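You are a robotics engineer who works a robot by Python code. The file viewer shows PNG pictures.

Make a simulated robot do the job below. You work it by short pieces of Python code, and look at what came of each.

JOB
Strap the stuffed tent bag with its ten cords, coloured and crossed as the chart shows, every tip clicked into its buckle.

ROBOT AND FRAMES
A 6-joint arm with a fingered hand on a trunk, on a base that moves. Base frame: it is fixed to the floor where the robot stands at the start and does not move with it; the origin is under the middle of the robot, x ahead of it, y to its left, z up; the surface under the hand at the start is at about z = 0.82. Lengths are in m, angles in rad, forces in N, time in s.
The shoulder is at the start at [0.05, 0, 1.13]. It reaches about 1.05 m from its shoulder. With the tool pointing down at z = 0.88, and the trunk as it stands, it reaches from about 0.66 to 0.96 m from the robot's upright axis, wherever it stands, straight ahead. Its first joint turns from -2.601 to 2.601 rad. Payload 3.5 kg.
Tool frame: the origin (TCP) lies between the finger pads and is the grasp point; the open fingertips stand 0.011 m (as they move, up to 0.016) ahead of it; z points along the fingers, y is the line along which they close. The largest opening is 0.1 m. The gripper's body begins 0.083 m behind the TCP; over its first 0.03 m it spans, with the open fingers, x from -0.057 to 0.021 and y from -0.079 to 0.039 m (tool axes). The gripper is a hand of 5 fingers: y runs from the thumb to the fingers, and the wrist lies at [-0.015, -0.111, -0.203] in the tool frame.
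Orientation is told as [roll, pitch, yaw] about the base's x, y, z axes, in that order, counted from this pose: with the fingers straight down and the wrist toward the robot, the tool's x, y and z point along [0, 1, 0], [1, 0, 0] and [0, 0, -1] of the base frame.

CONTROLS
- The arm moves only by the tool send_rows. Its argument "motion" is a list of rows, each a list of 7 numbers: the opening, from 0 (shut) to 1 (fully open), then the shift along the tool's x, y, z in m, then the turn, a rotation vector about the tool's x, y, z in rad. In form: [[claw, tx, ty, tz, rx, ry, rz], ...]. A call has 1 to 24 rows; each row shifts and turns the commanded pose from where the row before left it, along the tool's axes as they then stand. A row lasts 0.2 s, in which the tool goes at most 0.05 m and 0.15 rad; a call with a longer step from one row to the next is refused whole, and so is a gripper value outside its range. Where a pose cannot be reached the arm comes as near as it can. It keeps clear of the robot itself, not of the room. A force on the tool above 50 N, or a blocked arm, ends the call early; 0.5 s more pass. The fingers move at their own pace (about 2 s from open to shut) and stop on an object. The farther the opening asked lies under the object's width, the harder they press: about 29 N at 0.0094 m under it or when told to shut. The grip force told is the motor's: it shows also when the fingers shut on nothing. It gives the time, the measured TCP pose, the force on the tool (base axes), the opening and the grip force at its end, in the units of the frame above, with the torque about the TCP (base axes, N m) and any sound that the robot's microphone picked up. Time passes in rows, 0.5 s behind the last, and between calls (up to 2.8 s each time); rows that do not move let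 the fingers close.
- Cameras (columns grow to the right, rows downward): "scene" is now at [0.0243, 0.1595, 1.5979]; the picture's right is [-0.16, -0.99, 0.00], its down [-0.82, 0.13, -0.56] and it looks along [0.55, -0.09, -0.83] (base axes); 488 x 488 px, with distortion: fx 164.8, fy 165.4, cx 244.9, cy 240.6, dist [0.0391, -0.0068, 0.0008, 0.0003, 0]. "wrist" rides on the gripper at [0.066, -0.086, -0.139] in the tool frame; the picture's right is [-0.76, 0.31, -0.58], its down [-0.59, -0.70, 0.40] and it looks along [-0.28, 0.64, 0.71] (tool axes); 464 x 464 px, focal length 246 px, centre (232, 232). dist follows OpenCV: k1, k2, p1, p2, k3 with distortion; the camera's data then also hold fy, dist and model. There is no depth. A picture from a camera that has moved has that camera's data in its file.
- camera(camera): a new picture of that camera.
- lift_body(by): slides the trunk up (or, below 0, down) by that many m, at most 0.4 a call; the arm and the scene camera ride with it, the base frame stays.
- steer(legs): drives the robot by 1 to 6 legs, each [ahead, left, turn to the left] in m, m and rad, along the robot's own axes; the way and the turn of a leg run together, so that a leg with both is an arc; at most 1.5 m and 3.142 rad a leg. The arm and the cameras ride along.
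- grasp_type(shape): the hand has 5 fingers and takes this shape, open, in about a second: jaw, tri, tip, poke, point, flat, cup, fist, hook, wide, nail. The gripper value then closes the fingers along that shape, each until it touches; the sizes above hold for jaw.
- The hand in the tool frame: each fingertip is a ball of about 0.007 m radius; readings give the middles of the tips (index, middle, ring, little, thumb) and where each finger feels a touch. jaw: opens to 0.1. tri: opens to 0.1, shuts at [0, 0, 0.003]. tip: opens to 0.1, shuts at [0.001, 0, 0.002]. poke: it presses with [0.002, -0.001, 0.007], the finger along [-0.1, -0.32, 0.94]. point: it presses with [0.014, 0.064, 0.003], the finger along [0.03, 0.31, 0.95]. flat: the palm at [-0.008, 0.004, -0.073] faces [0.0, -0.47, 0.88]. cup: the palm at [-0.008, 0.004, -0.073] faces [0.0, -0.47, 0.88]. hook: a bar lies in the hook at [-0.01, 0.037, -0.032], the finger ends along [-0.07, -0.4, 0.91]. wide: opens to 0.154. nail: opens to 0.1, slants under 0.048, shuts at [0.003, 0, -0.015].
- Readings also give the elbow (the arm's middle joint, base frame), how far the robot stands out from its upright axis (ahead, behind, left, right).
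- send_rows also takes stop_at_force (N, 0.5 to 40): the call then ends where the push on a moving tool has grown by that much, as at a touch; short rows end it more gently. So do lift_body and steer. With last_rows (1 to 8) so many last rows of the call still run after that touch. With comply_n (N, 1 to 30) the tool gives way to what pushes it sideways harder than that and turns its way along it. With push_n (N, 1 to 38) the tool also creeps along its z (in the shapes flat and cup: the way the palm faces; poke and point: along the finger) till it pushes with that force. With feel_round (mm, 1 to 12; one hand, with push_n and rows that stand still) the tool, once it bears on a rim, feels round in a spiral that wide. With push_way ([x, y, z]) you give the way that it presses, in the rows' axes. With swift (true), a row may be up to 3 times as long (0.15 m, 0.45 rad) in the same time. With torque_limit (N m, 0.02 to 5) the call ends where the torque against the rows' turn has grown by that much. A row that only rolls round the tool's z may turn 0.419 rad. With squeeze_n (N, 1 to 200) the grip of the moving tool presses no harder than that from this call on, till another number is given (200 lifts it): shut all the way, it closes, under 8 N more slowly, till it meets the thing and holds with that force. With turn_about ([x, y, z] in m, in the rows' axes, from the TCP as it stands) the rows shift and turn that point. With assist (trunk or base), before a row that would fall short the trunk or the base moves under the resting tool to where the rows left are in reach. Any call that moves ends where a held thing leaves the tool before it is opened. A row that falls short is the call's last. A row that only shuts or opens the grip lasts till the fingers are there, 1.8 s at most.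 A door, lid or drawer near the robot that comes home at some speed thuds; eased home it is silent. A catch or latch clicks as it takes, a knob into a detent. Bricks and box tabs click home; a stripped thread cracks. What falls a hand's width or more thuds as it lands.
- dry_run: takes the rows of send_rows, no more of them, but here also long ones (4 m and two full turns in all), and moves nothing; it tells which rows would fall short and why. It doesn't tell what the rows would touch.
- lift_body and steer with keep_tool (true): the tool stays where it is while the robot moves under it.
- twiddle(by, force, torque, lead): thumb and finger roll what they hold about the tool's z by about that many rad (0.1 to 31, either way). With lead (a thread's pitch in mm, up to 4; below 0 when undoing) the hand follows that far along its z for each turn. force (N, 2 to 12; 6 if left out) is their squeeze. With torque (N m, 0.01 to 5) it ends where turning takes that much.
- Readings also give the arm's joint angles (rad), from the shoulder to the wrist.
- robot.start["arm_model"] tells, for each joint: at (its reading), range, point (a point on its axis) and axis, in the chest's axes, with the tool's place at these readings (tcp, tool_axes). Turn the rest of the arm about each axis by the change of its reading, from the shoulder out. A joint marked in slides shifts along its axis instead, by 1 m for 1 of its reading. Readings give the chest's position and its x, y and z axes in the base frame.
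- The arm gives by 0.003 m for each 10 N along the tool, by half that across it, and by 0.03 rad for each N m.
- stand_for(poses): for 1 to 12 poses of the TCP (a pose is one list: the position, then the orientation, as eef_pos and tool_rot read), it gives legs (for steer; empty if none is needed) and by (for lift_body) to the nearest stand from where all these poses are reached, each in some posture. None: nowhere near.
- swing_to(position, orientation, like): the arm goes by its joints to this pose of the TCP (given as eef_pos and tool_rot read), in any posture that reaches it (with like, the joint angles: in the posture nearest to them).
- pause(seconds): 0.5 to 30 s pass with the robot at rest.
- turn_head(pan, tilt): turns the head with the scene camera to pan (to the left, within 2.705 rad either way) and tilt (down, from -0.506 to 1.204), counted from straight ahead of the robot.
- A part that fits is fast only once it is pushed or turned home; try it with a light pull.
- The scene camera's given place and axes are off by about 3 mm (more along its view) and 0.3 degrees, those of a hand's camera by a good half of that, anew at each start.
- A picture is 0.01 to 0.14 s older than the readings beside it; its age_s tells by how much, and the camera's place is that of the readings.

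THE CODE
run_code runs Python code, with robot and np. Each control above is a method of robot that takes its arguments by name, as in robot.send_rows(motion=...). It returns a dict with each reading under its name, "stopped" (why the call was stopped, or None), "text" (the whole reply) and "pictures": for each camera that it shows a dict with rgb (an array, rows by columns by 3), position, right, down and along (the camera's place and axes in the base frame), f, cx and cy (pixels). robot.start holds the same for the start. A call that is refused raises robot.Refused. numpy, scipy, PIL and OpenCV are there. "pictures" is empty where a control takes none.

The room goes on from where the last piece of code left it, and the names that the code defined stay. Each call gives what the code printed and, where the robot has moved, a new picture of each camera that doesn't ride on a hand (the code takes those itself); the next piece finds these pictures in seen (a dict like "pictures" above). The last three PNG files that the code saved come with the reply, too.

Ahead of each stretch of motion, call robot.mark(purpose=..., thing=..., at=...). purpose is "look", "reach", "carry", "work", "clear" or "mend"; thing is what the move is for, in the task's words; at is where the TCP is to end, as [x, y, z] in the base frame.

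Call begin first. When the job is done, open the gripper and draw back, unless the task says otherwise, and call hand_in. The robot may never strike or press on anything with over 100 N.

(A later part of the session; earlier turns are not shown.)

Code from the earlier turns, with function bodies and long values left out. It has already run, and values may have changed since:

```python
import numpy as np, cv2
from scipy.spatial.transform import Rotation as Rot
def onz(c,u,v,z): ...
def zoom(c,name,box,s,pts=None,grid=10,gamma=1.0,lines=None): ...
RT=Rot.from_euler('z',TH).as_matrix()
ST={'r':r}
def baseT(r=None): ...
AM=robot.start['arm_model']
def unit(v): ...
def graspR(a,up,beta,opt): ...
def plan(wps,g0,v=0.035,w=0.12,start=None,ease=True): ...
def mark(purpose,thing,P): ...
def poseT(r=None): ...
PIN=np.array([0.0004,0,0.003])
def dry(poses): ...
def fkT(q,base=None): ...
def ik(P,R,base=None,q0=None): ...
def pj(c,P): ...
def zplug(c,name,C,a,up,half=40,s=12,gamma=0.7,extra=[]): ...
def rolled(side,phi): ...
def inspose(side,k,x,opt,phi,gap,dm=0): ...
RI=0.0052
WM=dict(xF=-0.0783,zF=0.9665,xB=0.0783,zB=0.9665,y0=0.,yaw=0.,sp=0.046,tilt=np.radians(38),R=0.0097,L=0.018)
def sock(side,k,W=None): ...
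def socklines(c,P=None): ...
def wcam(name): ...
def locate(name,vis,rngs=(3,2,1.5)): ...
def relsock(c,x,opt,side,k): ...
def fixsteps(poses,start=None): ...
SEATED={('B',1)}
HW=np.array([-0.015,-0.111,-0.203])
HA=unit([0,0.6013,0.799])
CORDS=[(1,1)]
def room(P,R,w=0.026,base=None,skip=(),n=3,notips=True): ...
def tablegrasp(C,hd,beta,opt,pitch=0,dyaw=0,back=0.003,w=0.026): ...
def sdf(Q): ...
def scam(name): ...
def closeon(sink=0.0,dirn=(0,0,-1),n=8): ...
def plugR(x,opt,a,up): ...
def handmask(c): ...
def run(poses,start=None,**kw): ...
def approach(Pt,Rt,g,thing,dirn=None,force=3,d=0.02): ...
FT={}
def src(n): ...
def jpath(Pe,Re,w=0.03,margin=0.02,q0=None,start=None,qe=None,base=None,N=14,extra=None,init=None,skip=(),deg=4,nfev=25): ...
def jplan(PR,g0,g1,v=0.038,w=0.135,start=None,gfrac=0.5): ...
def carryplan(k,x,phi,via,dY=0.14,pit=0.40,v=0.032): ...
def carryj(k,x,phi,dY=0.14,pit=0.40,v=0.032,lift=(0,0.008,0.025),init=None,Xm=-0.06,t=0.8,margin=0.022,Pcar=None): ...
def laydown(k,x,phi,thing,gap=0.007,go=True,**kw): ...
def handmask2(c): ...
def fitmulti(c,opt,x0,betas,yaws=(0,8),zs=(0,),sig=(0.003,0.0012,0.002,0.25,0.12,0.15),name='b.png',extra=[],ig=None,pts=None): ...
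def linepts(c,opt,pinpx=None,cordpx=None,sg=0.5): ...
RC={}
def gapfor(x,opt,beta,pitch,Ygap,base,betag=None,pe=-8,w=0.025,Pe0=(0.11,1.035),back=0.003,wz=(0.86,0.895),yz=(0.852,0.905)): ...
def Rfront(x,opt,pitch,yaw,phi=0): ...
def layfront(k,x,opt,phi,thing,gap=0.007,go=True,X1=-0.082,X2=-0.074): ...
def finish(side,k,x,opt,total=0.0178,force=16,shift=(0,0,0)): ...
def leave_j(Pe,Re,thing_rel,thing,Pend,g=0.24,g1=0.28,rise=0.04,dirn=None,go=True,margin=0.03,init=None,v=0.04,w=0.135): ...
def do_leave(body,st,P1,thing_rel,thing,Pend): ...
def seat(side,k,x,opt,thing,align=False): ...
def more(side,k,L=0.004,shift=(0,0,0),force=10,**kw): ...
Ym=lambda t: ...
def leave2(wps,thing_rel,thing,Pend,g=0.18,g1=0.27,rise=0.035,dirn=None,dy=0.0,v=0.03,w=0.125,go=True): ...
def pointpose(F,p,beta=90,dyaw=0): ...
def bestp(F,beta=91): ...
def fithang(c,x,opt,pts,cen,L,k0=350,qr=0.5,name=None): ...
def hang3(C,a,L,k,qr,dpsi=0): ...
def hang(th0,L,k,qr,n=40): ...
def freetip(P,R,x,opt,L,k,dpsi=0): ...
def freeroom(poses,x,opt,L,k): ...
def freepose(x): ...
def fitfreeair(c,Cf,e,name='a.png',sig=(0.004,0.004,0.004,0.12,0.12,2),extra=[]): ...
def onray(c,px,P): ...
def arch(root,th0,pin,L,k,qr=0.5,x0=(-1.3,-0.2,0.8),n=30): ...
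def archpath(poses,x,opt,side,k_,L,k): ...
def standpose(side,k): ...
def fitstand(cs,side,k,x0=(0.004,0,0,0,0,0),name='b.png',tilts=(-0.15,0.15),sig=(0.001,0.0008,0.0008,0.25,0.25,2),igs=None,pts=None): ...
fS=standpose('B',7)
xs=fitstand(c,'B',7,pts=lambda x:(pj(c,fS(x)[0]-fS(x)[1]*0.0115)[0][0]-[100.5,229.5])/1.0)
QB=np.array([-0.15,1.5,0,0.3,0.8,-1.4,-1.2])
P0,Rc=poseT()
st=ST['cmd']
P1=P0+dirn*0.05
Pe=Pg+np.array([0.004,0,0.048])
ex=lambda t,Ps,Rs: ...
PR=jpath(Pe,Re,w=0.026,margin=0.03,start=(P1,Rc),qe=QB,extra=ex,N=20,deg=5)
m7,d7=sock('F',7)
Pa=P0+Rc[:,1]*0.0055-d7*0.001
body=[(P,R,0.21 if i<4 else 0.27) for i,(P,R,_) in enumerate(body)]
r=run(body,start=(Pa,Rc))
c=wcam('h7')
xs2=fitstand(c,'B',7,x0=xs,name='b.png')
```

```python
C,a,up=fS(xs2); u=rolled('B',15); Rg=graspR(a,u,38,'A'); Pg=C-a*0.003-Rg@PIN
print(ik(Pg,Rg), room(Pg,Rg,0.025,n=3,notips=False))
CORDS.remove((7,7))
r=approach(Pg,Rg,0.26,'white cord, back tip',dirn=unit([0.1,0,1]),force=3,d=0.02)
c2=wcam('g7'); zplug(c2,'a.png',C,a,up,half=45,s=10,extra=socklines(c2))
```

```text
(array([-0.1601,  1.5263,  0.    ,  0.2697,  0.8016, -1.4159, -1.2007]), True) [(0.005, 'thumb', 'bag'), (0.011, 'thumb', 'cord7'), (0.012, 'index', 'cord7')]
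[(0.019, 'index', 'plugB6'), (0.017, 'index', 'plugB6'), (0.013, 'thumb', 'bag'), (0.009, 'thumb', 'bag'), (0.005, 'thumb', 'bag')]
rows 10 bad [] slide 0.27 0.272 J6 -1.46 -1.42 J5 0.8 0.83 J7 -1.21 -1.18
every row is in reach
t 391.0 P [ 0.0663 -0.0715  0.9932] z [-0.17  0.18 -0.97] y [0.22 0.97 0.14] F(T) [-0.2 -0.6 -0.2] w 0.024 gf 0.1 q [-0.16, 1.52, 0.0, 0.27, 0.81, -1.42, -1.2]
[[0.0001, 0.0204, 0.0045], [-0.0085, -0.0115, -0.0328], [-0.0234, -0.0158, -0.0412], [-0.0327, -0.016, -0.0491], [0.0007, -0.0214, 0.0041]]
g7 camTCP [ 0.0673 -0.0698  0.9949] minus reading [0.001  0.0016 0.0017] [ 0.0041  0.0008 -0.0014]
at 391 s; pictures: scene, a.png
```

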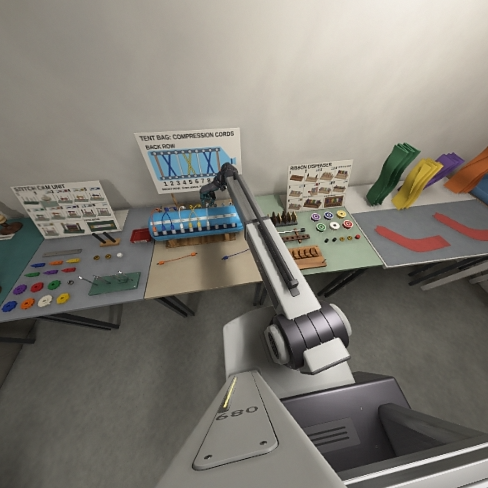

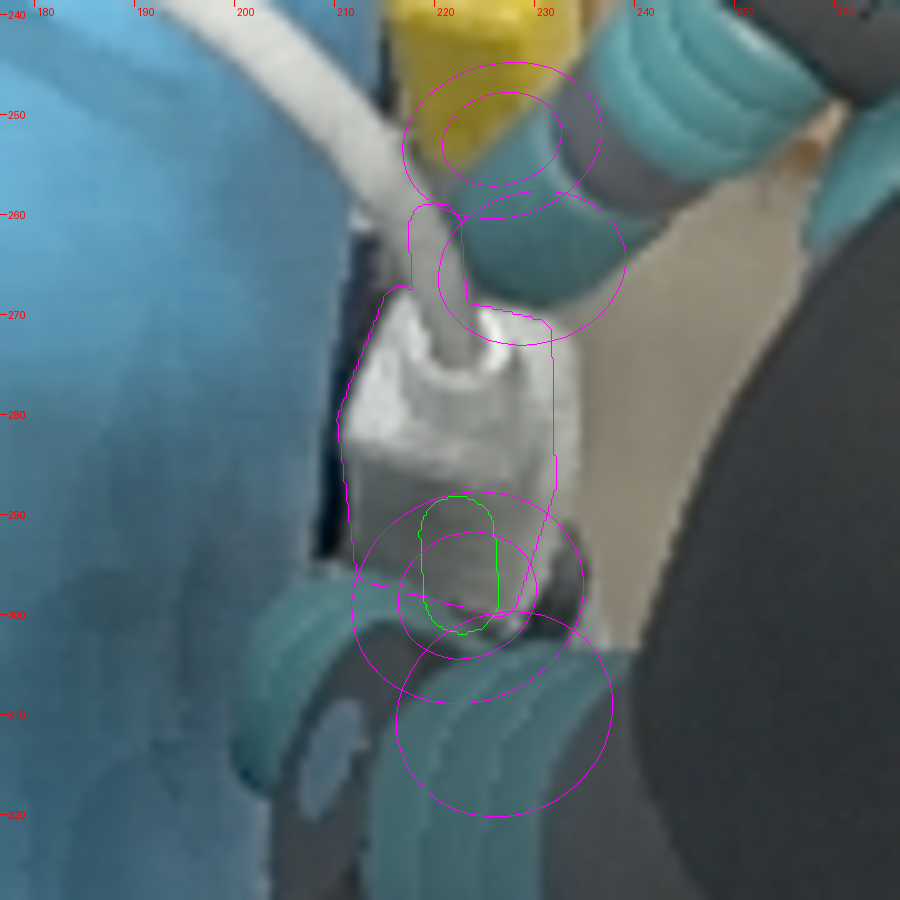

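```python
Pc,Rcc=c2['tool']; print(Rcc.T@(C-Pc))
mark('reach','white cord, back tip',Pg+a*0.001)
r=closeon(0.001,a)
c3=wcam('p7'); Pc,Rcc=c3['tool']; Cl=Rcc.T@(C-Pc); print(Cl)
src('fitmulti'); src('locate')
```

```text
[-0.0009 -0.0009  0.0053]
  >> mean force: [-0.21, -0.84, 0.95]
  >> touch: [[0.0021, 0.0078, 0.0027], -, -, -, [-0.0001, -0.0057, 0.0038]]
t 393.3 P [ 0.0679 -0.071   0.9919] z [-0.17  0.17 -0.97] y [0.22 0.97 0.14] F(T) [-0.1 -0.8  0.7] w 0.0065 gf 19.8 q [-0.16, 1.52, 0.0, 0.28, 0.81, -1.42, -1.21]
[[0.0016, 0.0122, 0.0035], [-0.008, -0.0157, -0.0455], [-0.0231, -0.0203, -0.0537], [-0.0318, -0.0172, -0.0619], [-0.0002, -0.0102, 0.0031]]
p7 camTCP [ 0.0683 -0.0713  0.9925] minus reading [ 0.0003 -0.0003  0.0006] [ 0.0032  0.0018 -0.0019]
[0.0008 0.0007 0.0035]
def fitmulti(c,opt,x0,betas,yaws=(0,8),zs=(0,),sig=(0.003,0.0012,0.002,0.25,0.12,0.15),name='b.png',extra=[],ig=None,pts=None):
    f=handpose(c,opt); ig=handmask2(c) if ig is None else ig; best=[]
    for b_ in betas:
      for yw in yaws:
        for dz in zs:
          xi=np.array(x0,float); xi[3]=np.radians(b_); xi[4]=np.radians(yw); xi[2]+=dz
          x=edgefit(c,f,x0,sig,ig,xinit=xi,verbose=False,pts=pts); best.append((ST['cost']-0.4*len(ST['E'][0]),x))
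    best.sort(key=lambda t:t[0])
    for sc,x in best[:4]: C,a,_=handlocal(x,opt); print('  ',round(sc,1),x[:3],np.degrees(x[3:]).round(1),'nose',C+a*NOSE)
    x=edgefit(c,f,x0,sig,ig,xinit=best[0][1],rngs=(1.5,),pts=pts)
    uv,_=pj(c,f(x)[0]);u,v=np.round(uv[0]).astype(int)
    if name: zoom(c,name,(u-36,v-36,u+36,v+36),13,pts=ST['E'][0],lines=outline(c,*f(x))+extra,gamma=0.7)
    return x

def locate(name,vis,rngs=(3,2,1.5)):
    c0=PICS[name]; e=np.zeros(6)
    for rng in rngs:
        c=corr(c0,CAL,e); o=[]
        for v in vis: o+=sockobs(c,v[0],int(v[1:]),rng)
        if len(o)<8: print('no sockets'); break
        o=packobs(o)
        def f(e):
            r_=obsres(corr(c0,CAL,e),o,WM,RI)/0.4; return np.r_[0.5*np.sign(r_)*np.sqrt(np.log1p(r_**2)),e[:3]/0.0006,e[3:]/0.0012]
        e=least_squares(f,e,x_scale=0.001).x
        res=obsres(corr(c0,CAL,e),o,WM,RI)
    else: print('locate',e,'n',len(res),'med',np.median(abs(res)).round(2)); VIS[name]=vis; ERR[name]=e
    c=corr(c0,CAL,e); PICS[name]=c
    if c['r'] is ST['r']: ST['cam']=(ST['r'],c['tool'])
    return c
at 393 s; pictures: scene
```

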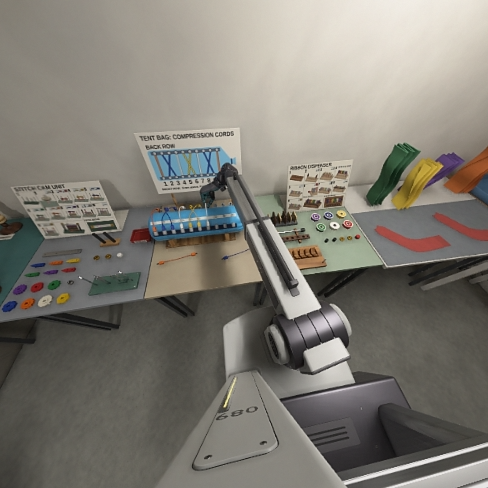

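```python
c3=locate('p7',['B8','B9'])
XH=fitmulti(c3,'A',[0.0008,0.001,0.0035,np.radians(38),0,0],(32,38,44),yaws=(-6,0,6),ig=handmask(c3),extra=socklines(c3))
print(XH[:3],np.degrees(XH[3:])); relsock(c3,XH,'A','B',7)
```

```text
locate [-0.0003  0.0001  0.0001  0.0001  0.0002  0.    ] n 80 med 0.16
   -12.7 [0.0019 0.0011 0.0021] [42.5  0.4  0.3] nose [-0.0139  0.0012  0.0194]
   -12.7 [0.0019 0.0011 0.0021] [42.5  0.3  0.3] nose [-0.0139  0.0012  0.0194]
   -12.7 [0.0019 0.0011 0.0021] [42.5  0.3  0.3] nose [-0.0139  0.0012  0.0194]
   -12.7 [0.0019 0.0011 0.0021] [42.5  0.1  0.5] nose [-0.014   0.0011  0.0194]
efit [0.0019 0.0011 0.0021 0.7422 0.0053 0.0056] +- [0.0005 0.0008 0.0011 0.0156 0.0308 0.0306] cost 3.7 n 41
[0.0019 0.0011 0.0021] [42.5226  0.3044  0.3189]
nose: depth 0.0010 radial 0.0011 lateral(Y) 0.0004; axis err radial -3.0 lateral 0.4 deg
at 393 s; pictures: b.png
```

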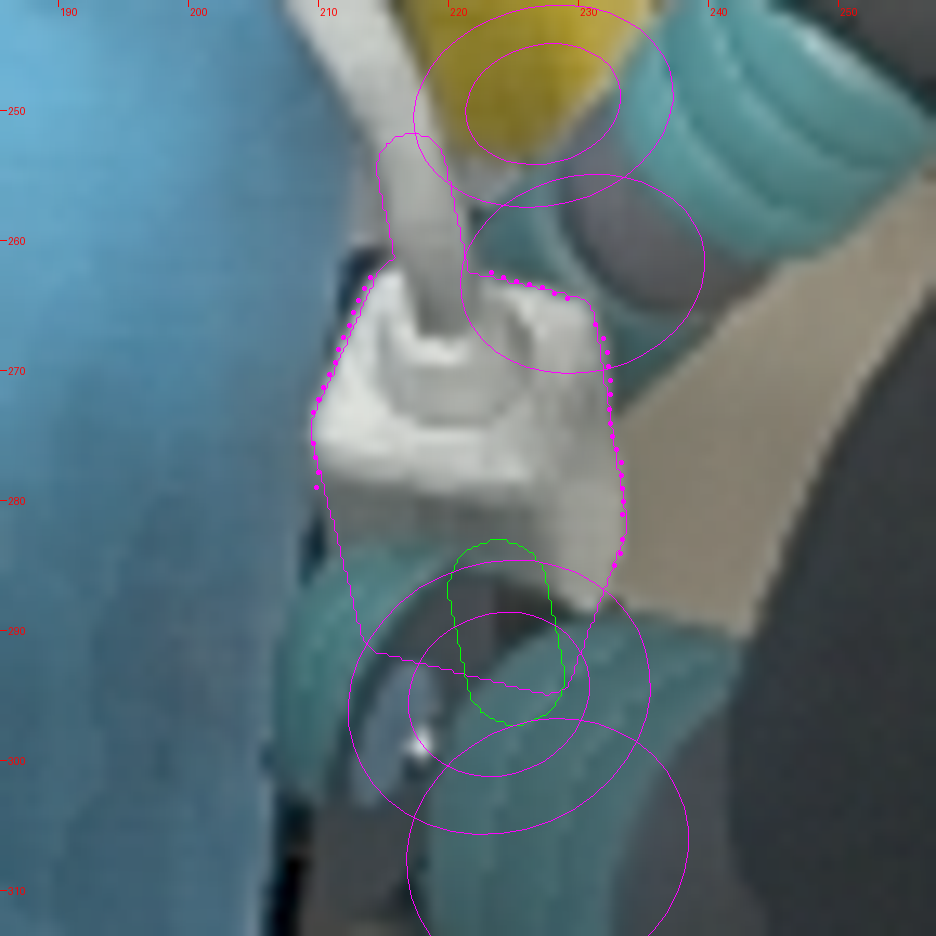

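```python
r=seat('B',7,XH,'A','white cord, back tip into buckle 7',align=True)
```

```text
rows 4 bad [] slide 0.261 0.266 J6 -1.39 -1.37 J5 0.8 0.8 J7 -1.24 -1.22
  >> touch: [[0.0023, 0.0086, 0.0021], -, -, -, [0.0, -0.0055, 0.0036]]
t 394.5 P [ 0.0675 -0.0707  0.9873] z [-0.12  0.17 -0.98] y [0.22 0.96 0.14] F(T) [-1.4 -0.6  3.4] w 0.0065 gf 20.4 q [-0.16, 1.52, 0.0, 0.26, 0.79, -1.37, -1.23]
depth 0.0053
  >> touch: [[0.0014, 0.0079, 0.0026], -, -, -, [0.0011, -0.0055, 0.0022]]
  >> heard: snap
t 396.2 P [ 0.0726 -0.0711  0.9827] z [-0.12  0.17 -0.98] y [0.22 0.96 0.14] F(T) [-4.8 -1.7 10.2] w 0.0065 gf 19.7 q [-0.16, 1.51, 0.0, 0.27, 0.8, -1.37, -1.24]
depth 0.012
at 396 s; pictures: scene
```

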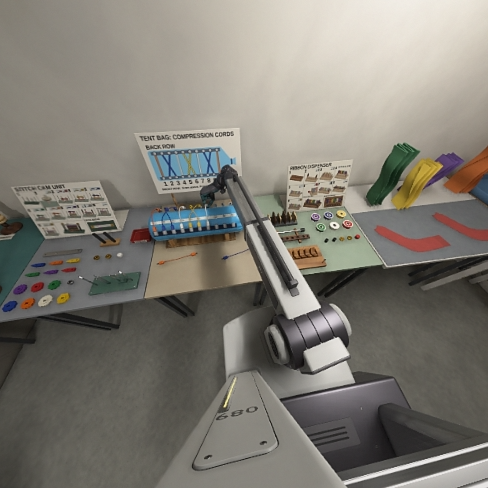

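```python
CORDS.append((7,7)); print(sorted(SEATED),CORDS)
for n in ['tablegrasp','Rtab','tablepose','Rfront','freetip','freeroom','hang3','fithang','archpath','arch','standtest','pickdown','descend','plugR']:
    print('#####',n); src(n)
print(RC,FT)
```

```text
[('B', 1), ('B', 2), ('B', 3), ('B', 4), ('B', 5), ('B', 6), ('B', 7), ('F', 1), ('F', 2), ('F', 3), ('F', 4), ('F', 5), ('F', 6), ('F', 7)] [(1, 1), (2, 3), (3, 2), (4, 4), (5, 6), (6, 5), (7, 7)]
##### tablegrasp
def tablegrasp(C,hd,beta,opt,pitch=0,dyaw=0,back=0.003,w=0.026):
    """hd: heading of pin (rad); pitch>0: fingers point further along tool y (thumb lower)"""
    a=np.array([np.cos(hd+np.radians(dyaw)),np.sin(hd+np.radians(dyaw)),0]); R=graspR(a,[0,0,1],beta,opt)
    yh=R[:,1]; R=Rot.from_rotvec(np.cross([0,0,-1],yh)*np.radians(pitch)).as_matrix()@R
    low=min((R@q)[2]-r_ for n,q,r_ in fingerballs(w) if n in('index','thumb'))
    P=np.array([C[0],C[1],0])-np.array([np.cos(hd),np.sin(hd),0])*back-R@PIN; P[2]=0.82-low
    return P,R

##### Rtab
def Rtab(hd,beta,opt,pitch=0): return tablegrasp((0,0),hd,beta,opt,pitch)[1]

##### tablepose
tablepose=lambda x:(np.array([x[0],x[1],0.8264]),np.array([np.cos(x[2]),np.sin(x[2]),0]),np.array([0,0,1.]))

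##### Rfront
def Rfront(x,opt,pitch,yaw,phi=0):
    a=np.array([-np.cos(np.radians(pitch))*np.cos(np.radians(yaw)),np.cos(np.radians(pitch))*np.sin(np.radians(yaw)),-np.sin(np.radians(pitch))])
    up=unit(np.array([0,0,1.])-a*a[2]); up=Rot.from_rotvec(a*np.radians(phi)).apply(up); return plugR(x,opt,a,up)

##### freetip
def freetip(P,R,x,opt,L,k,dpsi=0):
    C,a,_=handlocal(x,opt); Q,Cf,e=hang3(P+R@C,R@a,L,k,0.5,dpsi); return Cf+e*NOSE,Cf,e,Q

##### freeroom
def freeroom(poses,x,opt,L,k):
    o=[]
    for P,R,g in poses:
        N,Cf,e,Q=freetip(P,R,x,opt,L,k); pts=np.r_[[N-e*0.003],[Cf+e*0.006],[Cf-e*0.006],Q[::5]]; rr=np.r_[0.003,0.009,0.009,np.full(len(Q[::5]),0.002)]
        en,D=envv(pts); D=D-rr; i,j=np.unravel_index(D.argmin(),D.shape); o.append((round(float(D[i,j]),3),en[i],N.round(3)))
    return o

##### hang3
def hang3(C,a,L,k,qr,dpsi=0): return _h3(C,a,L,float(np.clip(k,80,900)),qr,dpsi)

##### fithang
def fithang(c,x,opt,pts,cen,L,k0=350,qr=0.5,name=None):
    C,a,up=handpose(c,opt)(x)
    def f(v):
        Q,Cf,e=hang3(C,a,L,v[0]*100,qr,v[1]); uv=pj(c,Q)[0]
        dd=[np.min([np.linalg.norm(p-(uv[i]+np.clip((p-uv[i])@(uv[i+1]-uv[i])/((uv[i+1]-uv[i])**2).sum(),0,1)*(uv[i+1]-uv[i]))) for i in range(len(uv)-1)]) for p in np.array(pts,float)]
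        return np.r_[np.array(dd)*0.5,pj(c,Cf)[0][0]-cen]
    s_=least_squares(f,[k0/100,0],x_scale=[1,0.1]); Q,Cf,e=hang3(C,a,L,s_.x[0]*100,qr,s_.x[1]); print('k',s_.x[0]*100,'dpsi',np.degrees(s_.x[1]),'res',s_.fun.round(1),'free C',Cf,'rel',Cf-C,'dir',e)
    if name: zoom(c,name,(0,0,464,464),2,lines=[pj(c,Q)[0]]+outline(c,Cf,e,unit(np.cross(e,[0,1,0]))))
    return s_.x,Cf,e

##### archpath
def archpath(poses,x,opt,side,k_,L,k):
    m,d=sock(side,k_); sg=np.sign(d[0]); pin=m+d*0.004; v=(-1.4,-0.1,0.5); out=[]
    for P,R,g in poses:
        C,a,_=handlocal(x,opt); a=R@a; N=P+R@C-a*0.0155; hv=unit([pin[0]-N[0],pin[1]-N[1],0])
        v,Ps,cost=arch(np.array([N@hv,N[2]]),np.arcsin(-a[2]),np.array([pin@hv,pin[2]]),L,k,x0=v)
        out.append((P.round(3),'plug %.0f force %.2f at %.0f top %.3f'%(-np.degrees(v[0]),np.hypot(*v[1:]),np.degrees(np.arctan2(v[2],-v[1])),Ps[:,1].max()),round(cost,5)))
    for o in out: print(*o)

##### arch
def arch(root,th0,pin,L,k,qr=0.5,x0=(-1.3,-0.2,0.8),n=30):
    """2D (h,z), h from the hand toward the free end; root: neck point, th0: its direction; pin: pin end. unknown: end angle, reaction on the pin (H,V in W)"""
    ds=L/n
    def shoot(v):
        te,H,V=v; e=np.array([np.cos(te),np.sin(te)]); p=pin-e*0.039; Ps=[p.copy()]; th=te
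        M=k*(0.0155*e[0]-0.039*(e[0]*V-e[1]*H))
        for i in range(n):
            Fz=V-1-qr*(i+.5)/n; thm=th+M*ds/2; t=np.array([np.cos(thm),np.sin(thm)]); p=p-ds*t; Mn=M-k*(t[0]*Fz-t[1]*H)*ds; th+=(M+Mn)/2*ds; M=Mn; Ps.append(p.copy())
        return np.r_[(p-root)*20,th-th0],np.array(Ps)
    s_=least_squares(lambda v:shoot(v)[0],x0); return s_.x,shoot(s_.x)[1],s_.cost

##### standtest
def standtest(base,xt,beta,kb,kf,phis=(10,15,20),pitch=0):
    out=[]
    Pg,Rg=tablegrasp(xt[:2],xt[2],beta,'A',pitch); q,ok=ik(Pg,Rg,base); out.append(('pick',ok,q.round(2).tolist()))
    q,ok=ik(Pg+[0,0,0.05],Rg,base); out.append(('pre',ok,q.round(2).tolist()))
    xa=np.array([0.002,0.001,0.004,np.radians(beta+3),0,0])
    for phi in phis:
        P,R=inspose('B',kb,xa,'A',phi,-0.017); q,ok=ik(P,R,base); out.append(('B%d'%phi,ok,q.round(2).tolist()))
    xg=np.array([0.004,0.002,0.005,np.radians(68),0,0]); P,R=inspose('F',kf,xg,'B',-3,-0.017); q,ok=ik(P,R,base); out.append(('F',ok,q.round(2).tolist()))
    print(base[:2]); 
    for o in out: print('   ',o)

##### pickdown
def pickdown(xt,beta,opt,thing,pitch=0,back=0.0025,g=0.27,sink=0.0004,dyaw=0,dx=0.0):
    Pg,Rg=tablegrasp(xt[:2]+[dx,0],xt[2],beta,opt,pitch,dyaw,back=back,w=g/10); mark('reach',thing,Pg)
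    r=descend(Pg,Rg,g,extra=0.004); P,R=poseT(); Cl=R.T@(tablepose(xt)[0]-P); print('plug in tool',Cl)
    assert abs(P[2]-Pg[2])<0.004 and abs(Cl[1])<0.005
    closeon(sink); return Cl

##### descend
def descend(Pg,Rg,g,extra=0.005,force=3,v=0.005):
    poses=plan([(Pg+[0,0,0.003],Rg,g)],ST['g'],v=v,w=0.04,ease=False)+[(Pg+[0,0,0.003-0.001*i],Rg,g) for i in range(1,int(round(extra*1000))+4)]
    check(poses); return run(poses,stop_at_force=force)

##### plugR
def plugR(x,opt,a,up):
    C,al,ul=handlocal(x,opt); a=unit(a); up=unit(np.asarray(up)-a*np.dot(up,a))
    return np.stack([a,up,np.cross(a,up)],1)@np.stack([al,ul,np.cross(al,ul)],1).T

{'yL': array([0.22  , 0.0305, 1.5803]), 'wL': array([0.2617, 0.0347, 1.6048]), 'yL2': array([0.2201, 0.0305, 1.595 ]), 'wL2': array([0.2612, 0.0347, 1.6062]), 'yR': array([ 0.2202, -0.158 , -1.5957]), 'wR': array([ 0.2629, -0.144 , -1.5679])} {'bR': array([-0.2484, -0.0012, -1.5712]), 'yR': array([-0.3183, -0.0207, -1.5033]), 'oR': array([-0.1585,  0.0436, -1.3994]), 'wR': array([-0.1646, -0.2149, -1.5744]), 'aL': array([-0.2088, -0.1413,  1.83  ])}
at 396 s; pictures: none, as the robot has not moved
```

```python
xD=np.array([0.111,-0.317,-1.6]); bz=baseT()[3]
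QF=np.array([-0.71,1.36,0,0.04,-1.05,-1.19,2.83])
print(WM,RI)
for beta in (80,85,90,95,100,105,110):
    o=[]
    for pitch in (-25,-20,-15,-10,-5,0,5):
        best=None
        for dyaw in (0,):
            P,R=tablegrasp(xD[:2],xD[2],beta,'A',pitch,dyaw,w=0.024); b=(-0.70,-0.40,0.015,bz)
            cl=min([room(P+[0,0,h],R,0.024,b,n=1)[0] for h in (0,)]); q,ok=ik(P,R,b,np.array([0.,1.2,0,0.25,0,-0.5,0.]))
            o.append('%d:%.3f %s/%s %s'%(pitch,cl[0],cl[1][:4],cl[2][:4],'' if ok else 'X'))
    print(beta,' | '.join(o))
```

```text
{'xF': np.float64(-0.07808259412523), 'zF': np.float64(0.9711087108203863), 'xB': np.float64(0.07678095947044157), 'zB': np.float64(0.9714075035006399), 'y0': np.float64(-0.0007106946999256524), 'yaw': np.float64(0.0011256642642446851), 'sp': np.float64(0.04606775583250612), 'tilt': np.float64(0.6038790604417045), 'R': np.float64(0.009197248925179601), 'L': np.float64(0.019552786373657215)} 0.005510317883012564
80 -25:0.007 came/B10  | -20:0.004 came/B10  | -15:-0.005 came/bag  | -10:-0.018 came/bag  | -5:-0.032 came/bag  | 0:-0.046 came/bag  | 5:-0.056 came/bag 
85 -25:0.018 came/B10  | -20:0.015 came/B10  | -15:0.002 came/bag  | -10:-0.012 came/bag  | -5:-0.025 came/bag  | 0:-0.039 came/bag  | 5:-0.049 came/bag 
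90 -25:0.025 inde/tabl  | -20:0.021 came/bag  | -15:0.008 came/bag  | -10:-0.006 came/bag  | -5:-0.019 came/bag  | 0:-0.032 came/bag  | 5:-0.042 came/bag 
95 -25:0.025 inde/tabl  | -20:0.028 inde/tabl  | -15:0.015 came/bag  | -10:0.002 came/bag  | -5:-0.011 came/bag  | 0:-0.022 came/bag  | 5:-0.028 came/bag 
100 -25:0.025 inde/tabl  | -20:0.027 inde/tabl  | -15:0.024 came/bag  | -10:0.012 came/bag  | -5:0.000 came/bag  | 0:-0.009 came/bag  | 5:-0.014 came/bag 
105 -25:0.024 curl/tabl  | -20:0.025 curl/tabl  | -15:0.025 curl/tabl  | -10:0.022 came/bag  | -5:0.012 came/bag  | 0:0.004 came/bag  | 5:0.000 came/bag 
110 -25:0.020 curl/tabl  | -20:0.020 curl/tabl  | -15:0.020 curl/tabl  | -10:0.021 curl/tabl  | -5:0.021 curl/tabl  | 0:0.018 came/bag  | 5:0.014 came/bag
at 396 s; pictures: none, as the robot has not moved
```

```python
for b in [(-0.70,-0.347),(-0.70,-0.40),(-0.72,-0.45),(-0.75,-0.42),(-0.70,-0.50)]:
    b=(b[0],b[1],0.015,bz); print(b[:2])
    for beta in (90,100,105,110,115):
        o=[]
        for phi in (-20,-10,0,10,20):
            x=np.array([0.001,0.001,0.004,np.radians(beta),0,0]); P,R=inspose('F',8,x,'A',phi,-0.0135); q,ok=ik(P,R,b,QF); cl=room(P,R,0.012,b,n=1,notips=False)[0]
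            o.append('%d:%s s%.2f J6 %.2f J7 %.2f %.3f %s'%(phi,'ok' if ok else 'XX',q[3],q[5],q[6],cl[0],cl[1][:3]))
        print('  ',beta,' | '.join(o))
```

```text
(-0.7, -0.347)
   90 -20:XX s-0.01 J6 -0.94 J7 2.81 0.002 ind | -10:ok s0.02 J6 -1.16 J7 2.87 0.003 thu | 0:ok s0.06 J6 -1.36 J7 2.90 0.003 thu | 10:ok s0.10 J6 -1.55 J7 2.92 0.002 thu | 20:ok s0.14 J6 -1.73 J7 2.94 -0.000 thu
   100 -20:XX s-0.01 J6 -0.91 J7 3.12 0.002 ind | -10:XX s0.02 J6 -1.13 J7 3.12 0.003 thu | 0:XX s0.06 J6 -1.34 J7 3.11 0.003 thu | 10:XX s0.09 J6 -1.53 J7 3.10 0.002 thu | 20:XX s0.13 J6 -1.71 J7 3.08 -0.001 thu
   105 -20:XX s-0.01 J6 -0.91 J7 3.27 0.002 ind | -10:XX s0.02 J6 -1.13 J7 3.24 0.003 thu | 0:XX s0.06 J6 -1.34 J7 3.21 0.003 thu | 10:XX s0.10 J6 -1.53 J7 3.18 0.002 thu | 20:XX s0.13 J6 -1.70 J7 3.15 -0.002 thu
   110 -20:XX s-0.00 J6 -0.93 J7 3.42 0.002 ind | -10:XX s0.03 J6 -1.15 J7 3.36 0.003 thu | 0:XX s0.06 J6 -1.35 J7 3.32 0.003 thu | 10:XX s0.10 J6 -1.53 J7 3.27 0.002 thu | 20:XX s0.14 J6 -1.70 J7 3.23 -0.003 thu
   115 -20:XX s0.00 J6 -0.96 J7 3.56 0.002 ind | -10:XX s0.03 J6 -1.17 J7 3.48 0.003 thu | 0:XX s0.07 J6 -1.36 J7 3.42 0.003 thu | 10:XX s0.10 J6 -1.54 J7 3.36 0.002 thu | 20:XX s0.14 J6 -1.71 J7 3.30 -0.003 thu
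(-0.7, -0.4)
   90 -20:ok s0.02 J6 -1.02 J7 2.85 0.002 ind | -10:ok s0.06 J6 -1.23 J7 2.89 0.003 thu | 0:ok s0.09 J6 -1.43 J7 2.92 0.003 thu | 10:ok s0.13 J6 -1.62 J7 2.94 0.002 thu | 20:ok s0.17 J6 -1.79 J7 2.95 -0.000 thu
   100 -20:XX s0.02 J6 -0.99 J7 3.13 0.002 ind | -10:XX s0.06 J6 -1.21 J7 3.12 0.003 thu | 0:XX s0.09 J6 -1.41 J7 3.11 0.003 thu | 10:XX s0.13 J6 -1.59 J7 3.10 0.002 thu | 20:XX s0.17 J6 -1.77 J7 3.08 -0.001 thu
   105 -20:XX s0.02 J6 -1.00 J7 3.27 0.002 ind | -10:XX s0.06 J6 -1.21 J7 3.24 0.003 thu | 0:XX s0.09 J6 -1.41 J7 3.21 0.003 thu | 10:XX s0.13 J6 -1.59 J7 3.18 0.002 thu | 20:XX s0.17 J6 -1.76 J7 3.15 -0.002 thu
   110 -20:XX s0.03 J6 -1.01 J7 3.40 0.002 ind | -10:XX s0.06 J6 -1.22 J7 3.35 0.003 thu | 0:XX s0.10 J6 -1.42 J7 3.30 0.003 thu | 10:XX s0.13 J6 -1.60 J7 3.26 0.002 thu | 20:XX s0.17 J6 -1.76 J7 3.21 -0.003 thu
   115 -20:XX s0.04 J6 -1.04 J7 3.53 0.002 ind | -10:XX s0.07 J6 -1.24 J7 3.46 0.003 thu | 0:XX s0.10 J6 -1.43 J7 3.40 0.003 thu | 10:XX s0.14 J6 -1.60 J7 3.34 0.002 thu | 20:XX s0.17 J6 -1.77 J7 3.28 -0.003 thu
(-0.72, -0.45)
   90 -20:ok s0.07 J6 -1.07 J7 2.86 0.002 ind | -10:ok s0.11 J6 -1.28 J7 2.90 0.003 thu | 0:ok s0.14 J6 -1.47 J7 2.92 0.003 thu | 10:ok s0.18 J6 -1.65 J7 2.93 0.002 thu | 20:ok s0.22 J6 -1.82 J7 2.94 -0.000 thu
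   100 -20:XX s0.07 J6 -1.04 J7 3.12 0.002 ind | -10:XX s0.10 J6 -1.25 J7 3.11 0.003 thu | 0:XX s0.14 J6 -1.45 J7 3.10 0.003 thu | 10:XX s0.18 J6 -1.63 J7 3.09 0.002 thu | 20:XX s0.22 J6 -1.80 J7 3.07 -0.001 thu
   105 -20:XX s0.07 J6 -1.05 J7 3.25 0.002 ind | -10:XX s0.10 J6 -1.25 J7 3.22 0.003 thu | 0:XX s0.14 J6 -1.45 J7 3.19 0.003 thu | 10:XX s0.18 J6 -1.63 J7 3.16 0.002 thu | 20:XX s0.22 J6 -1.79 J7 3.13 -0.002 thu
   110 -20:XX s0.08 J6 -1.06 J7 3.38 0.002 ind | -10:XX s0.11 J6 -1.26 J7 3.33 0.003 thu | 0:XX s0.14 J6 -1.45 J7 3.28 0.003 thu | 10:XX s0.18 J6 -1.63 J7 3.24 0.002 thu | 20:XX s0.22 J6 -1.79 J7 3.19 -0.003 thu
   115 -20:XX s0.08 J6 -1.08 J7 3.50 0.002 ind | -10:XX s0.11 J6 -1.28 J7 3.43 0.003 thu | 0:XX s0.15 J6 -1.46 J7 3.37 0.003 thu | 10:XX s0.18 J6 -1.64 J7 3.31 0.002 thu | 20:XX s0.22 J6 -1.80 J7 3.25 -0.003 thu
(-0.75, -0.42)
   90 -20:ok s0.07 J6 -1.01 J7 2.81 0.002 ind | -10:ok s0.11 J6 -1.21 J7 2.86 0.003 thu | 0:ok s0.14 J6 -1.41 J7 2.89 0.003 thu | 10:ok s0.18 J6 -1.59 J7 2.91 0.002 thu | 20:ok s0.22 J6 -1.76 J7 2.92 -0.000 thu
   100 -20:XX s0.07 J6 -0.97 J7 3.08 0.002 ind | -10:XX s0.10 J6 -1.18 J7 3.09 0.003 thu | 0:XX s0.14 J6 -1.38 J7 3.08 0.003 thu | 10:XX s0.18 J6 -1.57 J7 3.07 0.002 thu | 20:XX s0.22 J6 -1.74 J7 3.05 -0.001 thu
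   105 -20:XX s0.07 J6 -0.97 J7 3.22 0.002 ind | -10:XX s0.10 J6 -1.18 J7 3.20 0.003 thu | 0:XX s0.14 J6 -1.38 J7 3.17 0.003 thu | 10:XX s0.18 J6 -1.56 J7 3.15 0.002 thu | 20:XX s0.22 J6 -1.73 J7 3.12 -0.002 thu
   110 -20:XX s0.08 J6 -0.98 J7 3.36 0.002 ind | -10:XX s0.11 J6 -1.19 J7 3.31 0.003 thu | 0:XX s0.14 J6 -1.38 J7 3.27 0.003 thu | 10:XX s0.18 J6 -1.56 J7 3.23 0.002 thu | 20:XX s0.22 J6 -1.73 J7 3.18 -0.003 thu
   115 -20:XX s0.08 J6 -1.01 J7 3.49 0.002 ind | -10:XX s0.11 J6 -1.21 J7 3.42 0.003 thu | 0:XX s0.15 J6 -1.40 J7 3.36 0.003 thu | 10:XX s0.18 J6 -1.57 J7 3.31 0.002 thu | 20:XX s0.22 J6 -1.74 J7 3.25 -0.003 thu
(-0.7, -0.5)
   90 -20:ok s0.09 J6 -1.15 J7 2.90 0.002 ind | -10:ok s0.13 J6 -1.35 J7 2.93 0.003 thu | 0:ok s0.17 J6 -1.54 J7 2.95 0.003 thu | 10:ok s0.21 J6 -1.72 J7 2.96 0.002 thu | 20:ok s0.25 J6 -1.88 J7 2.96 -0.000 thu
   100 -20:XX s0.09 J6 -1.13 J7 3.14 0.002 ind | -10:XX s0.13 J6 -1.33 J7 3.13 0.003 thu | 0:XX s0.17 J6 -1.52 J7 3.11 0.003 thu | 10:XX s0.20 J6 -1.70 J7 3.10 0.002 thu | 20:XX s0.24 J6 -1.87 J7 3.07 -0.001 thu
   105 -20:XX s0.09 J6 -1.13 J7 3.26 0.002 ind | -10:XX s0.13 J6 -1.33 J7 3.23 0.003 thu | 0:XX s0.17 J6 -1.52 J7 3.20 0.003 thu | 10:XX s0.21 J6 -1.70 J7 3.17 0.002 thu | 20:XX s0.24 J6 -1.86 J7 3.13 -0.002 thu
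   110 -20:XX s0.10 J6 -1.15 J7 3.38 0.002 ind | -10:XX s0.13 J6 -1.34 J7 3.33 0.003 thu | 0:XX s0.17 J6 -1.53 J7 3.28 0.003 thu | 10:XX s0.21 J6 -1.70 J7 3.24 0.002 thu | 20:XX s0.25 J6 -1.86 J7 3.19 -0.003 thu
   115 -20:XX s0.10 J6 -1.17 J7 3.49 0.002 ind | -10:XX s0.14 J6 -1.36 J7 3.42 0.003 thu | 0:XX s0.17 J6 -1.54 J7 3.36 0.003 thu | 10:XX s0.21 J6 -1.71 J7 3.31 0.002 thu | 20:XX s0.25 J6 -1.86 J7 3.25 -0.003 thu
at 396 s; pictures: none, as the robot has not moved
```

```python
print(AM['range'])
b=(-0.70,-0.40,0.015,bz)
for beta in (90,95,100,105,110):
    for phi in (-10,0,10):
        x=np.array([0.001,0.001,0.004,np.radians(beta),0,0]); P,R=inspose('F',8,x,'A',phi,-0.0135); q,ok=ik(P,R,b,QF); q2=q.copy(); q2[4]+=np.pi; q2[5]*=-1; q2[6]-=np.pi; q2,ok2=ik(P,R,b,q2)
        print(beta,phi,ok,q.round(2),ok2,q2.round(2))
```

```text
[[-2.56563, 2.56563], [0.66323, 2.40855], [0.0, 0.0], [0.0, 0.33161], [-2.86234, 2.86234], [-2.00713, 2.00713], [-3.00197, 3.00197]]
90 -10 True [-0.74  1.36  0.    0.06 -1.08 -1.23  2.89] True [-0.74  1.36  0.    0.06  2.06  1.23 -0.25]
90 0 True [-0.77  1.35  0.    0.09 -1.12 -1.43  2.92] True [-0.77  1.35  0.    0.09  2.02  1.43 -0.22]
90 10 True [-0.79  1.35  0.    0.13 -1.15 -1.62  2.94] True [-0.79  1.35  0.    0.13  1.99  1.62 -0.2 ]
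95 -10 False [-0.75  1.32  0.    0.06 -1.16 -1.22  3.01] True [-0.75  1.32  0.    0.06  1.98  1.22 -0.13]
95 0 False [-0.78  1.32  0.    0.09 -1.19 -1.42  3.02] True [-0.78  1.32  0.    0.09  1.95  1.42 -0.13]
95 10 False [-0.8   1.32  0.    0.13 -1.22 -1.6   3.02] True [-0.8   1.32  0.    0.13  1.92  1.6  -0.12]
100 -10 False [-0.76  1.29  0.    0.06 -1.25 -1.21  3.12] True [-0.76  1.29  0.    0.06  1.9   1.21 -0.02]
100 0 False [-0.79  1.29  0.    0.09 -1.26 -1.41  3.11] True [-0.79  1.29  0.    0.09  1.88  1.41 -0.03]
100 10 False [-0.8   1.29  0.    0.13 -1.28 -1.59  3.1 ] True [-0.8   1.29  0.    0.13  1.86  1.59 -0.04]
105 -10 False [-0.77  1.26  0.    0.06 -1.33 -1.21  3.24] True [-0.77  1.26  0.    0.06  1.81  1.21  0.09]
105 0 False [-0.79  1.26  0.    0.09 -1.34 -1.41  3.21] True [-0.79  1.26  0.    0.09  1.81  1.41  0.07]
105 10 False [-0.81  1.26  0.    0.13 -1.35 -1.59  3.18] True [-0.81  1.26  0.    0.13  1.79  1.59  0.04]
110 -10 False [-0.77  1.23  0.    0.06 -1.41 -1.22  3.35] True [-0.77  1.23  0.    0.06  1.73  1.22  0.21]
110 0 False [-0.8   1.23  0.    0.1  -1.41 -1.42  3.3 ] True [-0.8   1.23  0.    0.1   1.73  1.42  0.16]
110 10 False [-0.81  1.23  0.    0.13 -1.42 -1.6   3.26] True [-0.81  1.23  0.    0.13  1.72  1.6   0.12]
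at 396 s; pictures: none, as the robot has not moved
```

```python
def flip(q):
    q2=np.array(q,float); q2[4]+=np.pi*(1 if q2[4]<0 else -1); q2[5]*=-1; q2[6]+=np.pi*(1 if q2[6]<0 else -1); return q2
print(HA,HW)
for b in [(-0.697,-0.347),(-0.70,-0.40),(-0.70,-0.45),(-0.70,-0.50)]:
    b=(b[0],b[1],0.015,bz); print(b[:2])
    for beta,pitch in ((100,-10),(105,-8),(108,-4),(110,0)):
        P,R=tablegrasp(xD[:2],xD[2],beta,'A',pitch,0,w=0.024); q,ok=ik(P,R,b,np.array([0.,1.2,0,0.25,0,-0.5,0.])); print('  ',beta,pitch,ok,q.round(2),flip(q).round(2),room(P,R,0.024,b,n=2))
    x=np.array([0.001,0.001,0.004,np.radians(108),0,0])
    for P in ([0.08,-0.3,1.15],[-0.0,-0.13,1.15],[-0.05,-0.12,1.075]):
        for yaw in (-70,-45,-16,0):
            R=Rfront(x,'A',32,yaw,0); q,ok=ik(np.array(P),R,b,np.array([-0.79,1.26,0,0.09,1.81,1.41,0.07])); print('     ',P,yaw,ok,q.round(2))
    break
```

```text
[0.     0.6013 0.799 ] [-0.015 -0.111 -0.203]
(-0.697, -0.347)
   100 -10 True [ 0.04  1.34  0.    0.22  0.18 -0.87 -0.01] [ 0.04  1.34  0.    0.22 -2.96  0.87  3.14] [(0.012, 'camera', 'bag'), (0.03, 'curl', 'table')]
   105 -8 True [ 0.06  1.33  0.    0.21  0.3  -0.83 -0.06] [ 0.06  1.33  0.    0.21 -2.84  0.83  3.08] [(0.018, 'camera', 'bag'), (0.025, 'curl', 'table')]
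   108 -4 True [ 0.08  1.31  0.    0.2   0.4  -0.75 -0.14] [ 0.08  1.31  0.    0.2  -2.74  0.75  3.01] [(0.018, 'camera', 'bag'), (0.023, 'curl', 'table')]
   110 0 True [ 0.09  1.29  0.    0.19  0.5  -0.68 -0.22] [ 0.09  1.29  0.    0.19 -2.65  0.68  2.92] [(0.018, 'camera', 'bag'), (0.021, 'curl', 'table')]
      [0.08, -0.3, 1.15] -70 True [ 0.14  1.68  0.    0.09  0.67 -0.84  0.31]
      [0.08, -0.3, 1.15] -45 False [-0.    1.69  0.    0.05  3.13  0.65 -2.03]
      [0.08, -0.3, 1.15] -16 True [-0.18  1.68  0.    0.07  2.38  0.93 -1.12]
      [0.08, -0.3, 1.15] 0 True [-0.26  1.68  0.    0.11  2.21  1.19 -0.85]
      [-0.0, -0.13, 1.15] -70 False [-0.19  1.7   0.    0.02  3.47  0.7  -2.42]
      [-0.0, -0.13, 1.15] -45 True [-0.36  1.7   0.    0.01  2.67  0.75 -1.49]
      [-0.0, -0.13, 1.15] -16 True [-0.53  1.69  0.    0.06  2.22  1.19 -0.86]
      [-0.0, -0.13, 1.15] 0 True [-0.58  1.68  0.    0.11  2.13  1.46 -0.66]
      [-0.05, -0.12, 1.075] -70 False [-0.23  1.54  0.   -0.03  3.47  0.54 -2.43]
      [-0.05, -0.12, 1.075] -45 False [-0.42  1.54  0.   -0.04  2.51  0.65 -1.28]
      [-0.05, -0.12, 1.075] -16 True [-0.6   1.54  0.    0.02  2.15  1.17 -0.69]
      [-0.05, -0.12, 1.075] 0 True [-0.65  1.55  0.    0.07  2.11  1.45 -0.51]
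at 396 s; pictures: none, as the robot has not moved
```

```python
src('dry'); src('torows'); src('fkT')
b=baseT(); x=np.array([0.001,0.001,0.004,np.radians(108),0,0]); P,R=inspose('F',8,x,'A',-5,0.03); qf,ok=ik(P,R,b,np.array([-0.79,1.26,0,0.09,1.81,1.41,0.07])); print(qf,ok)
q0=ik(*poseT())[0]
for n in (24,16):
    poses=[fkT(q0+(qf-q0)*t,b)+(0.2,) for t in np.linspace(0,1,n+1)[1:]]
    print(dry(poses)[:900])
```

```text
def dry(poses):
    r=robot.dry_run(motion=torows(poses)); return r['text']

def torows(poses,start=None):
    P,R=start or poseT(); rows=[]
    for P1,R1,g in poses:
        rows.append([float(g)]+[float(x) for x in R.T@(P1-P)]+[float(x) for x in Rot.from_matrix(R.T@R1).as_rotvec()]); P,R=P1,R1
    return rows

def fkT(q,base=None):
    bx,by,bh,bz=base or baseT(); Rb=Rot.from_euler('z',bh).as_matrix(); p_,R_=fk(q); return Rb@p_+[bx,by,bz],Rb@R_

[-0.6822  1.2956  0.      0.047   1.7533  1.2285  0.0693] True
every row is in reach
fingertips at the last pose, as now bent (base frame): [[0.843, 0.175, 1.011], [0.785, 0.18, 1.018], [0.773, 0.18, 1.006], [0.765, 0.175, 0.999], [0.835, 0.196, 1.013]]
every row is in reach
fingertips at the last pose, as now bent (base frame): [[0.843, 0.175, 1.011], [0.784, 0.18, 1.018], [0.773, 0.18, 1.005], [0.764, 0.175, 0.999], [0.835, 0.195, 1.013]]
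at 396 s; pictures: scene
```

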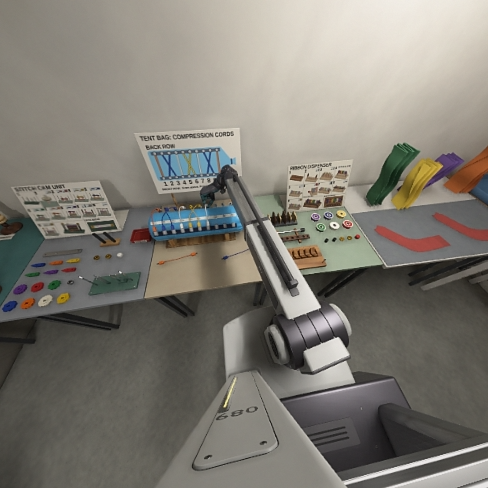

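```python
QP=np.array([0.,1.2,0,0.25,0,-0.5,0.]); QFL=np.array([-0.79,1.26,0,0.09,1.81,1.41,0.07])
def standpinch(side,k,beta,phi,opt,tilt=-0.125):
    C,a,up=standpose(side,k)([0.003,0,0,tilt,0,0]); R=graspR(a,rolled(side,phi),beta,opt); return C-a*0.003-R@PIN,R
xA=np.array([-0.162,-0.3245,-1.3]); xO=FT['oR']
x108=np.array([0.001,0.001,0.004,np.radians(109),0,0]); x46=np.array([0.002,0.001,0.004,np.radians(46),0,0]); x42=np.array([0.002,0.001,0.003,np.radians(42),0,0])
def Rback(x,opt,pitch,yaw,phi=0):
    a=np.array([np.cos(np.radians(pitch))*np.cos(np.radians(yaw)),np.cos(np.radians(pitch))*np.sin(np.radians(yaw)),-np.sin(np.radians(pitch))])
    up=unit(np.array([0,0,1.])-a*a[2]); up=Rot.from_rotvec(a*np.radians(phi)).apply(up); return plugR(x,opt,a,up)
print(freetip(np.zeros(3),Rfront(x108,'A',32,0,0),x108,'A',0.158,350)[:3], freetip(np.zeros(3),Rback(x46,'A',32,0,15),x46,'A',0.158,350)[:3])
def tests(b):
    T=[('pickD',tablegrasp(xD[:2],xD[2],108,'A',-4),QP),('land8',(np.array([0.01,-0.14,1.15]),Rfront(x108,'A',32,16,-5)),QFL),('F8',inspose('F',8,x108,'A',-5,-0.0135),QFL),
       ('B9s',standpinch('B',9,38,15,'A'),QB),('B9',inspose('B',9,x42,'A',15,-0.0135),QB),
       ('pickA',tablegrasp(xA[:2],xA[2],43,'A',-3),QP),('land9',(np.array([-0.01,-0.14,1.15]),Rback(x46,'A',32,16,15)),QB),('B8',inspose('B',8,x46,'A',15,-0.0135),QB),('B8g',inspose('B',8,x46,'A',15,0.007),QB),
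       ('F9s',standpinch('F',9,55,0,'B'),QP),
       ('pickO',tablegrasp(xO[:2],xO[2],43,'A',-3),QP),('land10',(np.array([-0.01,-0.208,1.15]),Rback(x46,'A',32,0,15)),QB),('B10',inspose('B',10,x46,'A',15,-0.0135),QB),('B10g',inspose('B',10,x46,'A',15,0.007),QB),('F10s',standpinch('F',10,55,0,'B'),QP)]
    print(b[:2])
    for n,(P,R),q0 in T:
        q,ok=ik(P,R,b,q0); print('   %-7s'%n,'ok' if ok else 'XX',q.round(2),room(P,R,0.02,b,n=1))
for b in [(-0.705,-0.46),(-0.71,-0.52)]: tests((b[0],b[1],0.015,bz))
```

```text
(array([ 0.1037, -0.001 , -0.1418]), array([ 0.1002, -0.001 , -0.1186]), array([ 0.1464,  0.    , -0.9892])) (array([-0.1009,  0.0021, -0.1441]), array([-0.0974,  0.0021, -0.1208]), array([-0.1464, -0.    , -0.9892]))
(-0.705, -0.46)
   pickD   ok [-0.09  1.31  0.    0.21  0.27 -0.7   0.1 ] [(0.018, 'camera', 'bag')]
   land8   ok [-0.7   1.67  0.    0.22  2.14  1.72 -0.41] [(0.119, 'curl', 'cord7')]
   F8      ok [-0.85  1.26  0.    0.12  1.77  1.39  0.15] [(0.004, 'index', 'bag')]
   B9s     ok [-0.19  1.53  0.    0.28  0.78 -1.39 -1.17] [(0.006, 'thumb', 'bag')]
   B9      ok [-0.19  1.51  0.    0.28  0.8  -1.35 -1.24] [(0.002, 'thumb', 'bag')]
   pickA   ok [-0.59  1.1   0.    0.   -1.13 -0.96  0.65] [(0.021, 'index3', 'table')]
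   land9   ok [-0.24  1.74  0.    0.19  0.84 -1.44 -1.48] [(0.128, 'index', 'cord7')]
   B8      ok [-0.24  1.51  0.    0.3   0.81 -1.36 -1.16] [(0.002, 'thumb', 'bag')]
   B8g     ok [-0.24  1.53  0.    0.29  0.81 -1.37 -1.14] [(0.006, 'thumb', 'bag')]
   F9s     ok [-0.34  1.52  0.    0.06  0.57 -0.94 -1.58] [(0.01, 'thumb', 'bag')]
   pickO   ok [-1.02  1.28  0.    0.28 -0.96 -1.47  0.76] [(0.021, 'index3', 'table')]
   land10  ok [-0.16  1.76  0.    0.14  0.77 -1.31 -1.33] [(0.136, 'thumb', 'bag')]
   B10     ok [-0.12  1.51  0.    0.28  0.82 -1.44 -1.24] [(0.002, 'thumb', 'bag')]
   B10g    ok [-0.12  1.53  0.    0.27  0.82 -1.46 -1.23] [(0.006, 'thumb', 'bag')]
   F10s    ok [-0.26  1.52  0.    0.05  0.61 -0.99 -1.67] [(0.01, 'thumb', 'bag')]
(-0.71, -0.52)
   pickD   ok [-0.18  1.32  0.    0.23  0.19 -0.69  0.23] [(0.018, 'camera', 'bag')]
   land8   ok [-0.76  1.66  0.    0.26  2.14  1.76 -0.37] [(0.119, 'curl', 'cord7')]
   F8      ok [-0.91  1.29  0.    0.17  1.79  1.44  0.14] [(0.004, 'index', 'bag')]
   B9s     ok [-0.26  1.53  0.    0.3   0.77 -1.34 -1.11] [(0.006, 'thumb', 'bag')]
   B9      ok [-0.26  1.51  0.    0.3   0.79 -1.29 -1.18] [(0.002, 'thumb', 'bag')]
   pickA   ok [-0.69  1.13  0.    0.04 -1.09 -1.06  0.66] [(0.021, 'index3', 'table')]
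   land9   ok [-0.32  1.74  0.    0.21  0.81 -1.38 -1.43] [(0.128, 'index', 'cord7')]
   B8      ok [-0.31  1.51  0.    0.32  0.81 -1.31 -1.11] [(0.002, 'thumb', 'bag')]
   B8g     ok [-0.31  1.53  0.    0.31  0.8  -1.32 -1.09] [(0.006, 'thumb', 'bag')]
   F9s     ok [-0.43  1.53  0.    0.09  0.51 -0.9  -1.48] [(0.01, 'thumb', 'bag')]
   pickO   XX [-1.06  1.3   0.    0.33 -0.95 -1.51  0.76] [(0.021, 'index3', 'table')]
   land10  ok [-0.25  1.75  0.    0.16  0.74 -1.25 -1.27] [(0.136, 'thumb', 'bag')]
   B10     ok [-0.19  1.51  0.    0.3   0.82 -1.39 -1.19] [(0.002, 'thumb', 'bag')]
   B10g    ok [-0.2   1.53  0.    0.29  0.81 -1.4  -1.17] [(0.006, 'thumb', 'bag')]
   F10s    ok [-0.36  1.52  0.    0.07  0.56 -0.93 -1.56] [(0.01, 'thumb', 'bag')]
at 396 s; pictures: none, as the robot has not moved
```

```python
s=scam('s8'); 
for px in [(146,298),(200,290),(269,279),(320,272),(382,265)]: print(px,onz(s,*px,0.82))
for px in [(322,292),(340,280),(185,315),(193,315)]: print(px,onz(s,*px,0.0))
t=np.linspace(0,2*np.pi,40); circ=lambda X,Y,z:pj(s,np.stack([X+0.33*np.cos(t),Y+0.33*np.sin(t),np.full(40,z)],1))[0]
zoom(s,'a.png',(150,180,450,480),3,lines=[circ(-0.705,-0.485,0.0),(circ(-0.705,-0.485,0.3),(0,255,0))])
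```

```text
(146, 298) [-0.3762  0.2686  0.82  ]
(200, 290) [-0.3775  0.0034  0.82  ]
(269, 279) [-0.3723 -0.3646  0.82  ]
(320, 272) [-0.3725 -0.6514  0.82  ]
(382, 265) [-0.3794 -1.0057  0.82  ]
(322, 292) [-0.2833 -1.0301  0.    ]
(340, 280) [-0.1902 -1.2652  0.    ]
(185, 315) [-0.3002  0.3204  0.    ]
(193, 315) [-0.3118  0.2471  0.    ]
at 396 s; pictures: a.png
```

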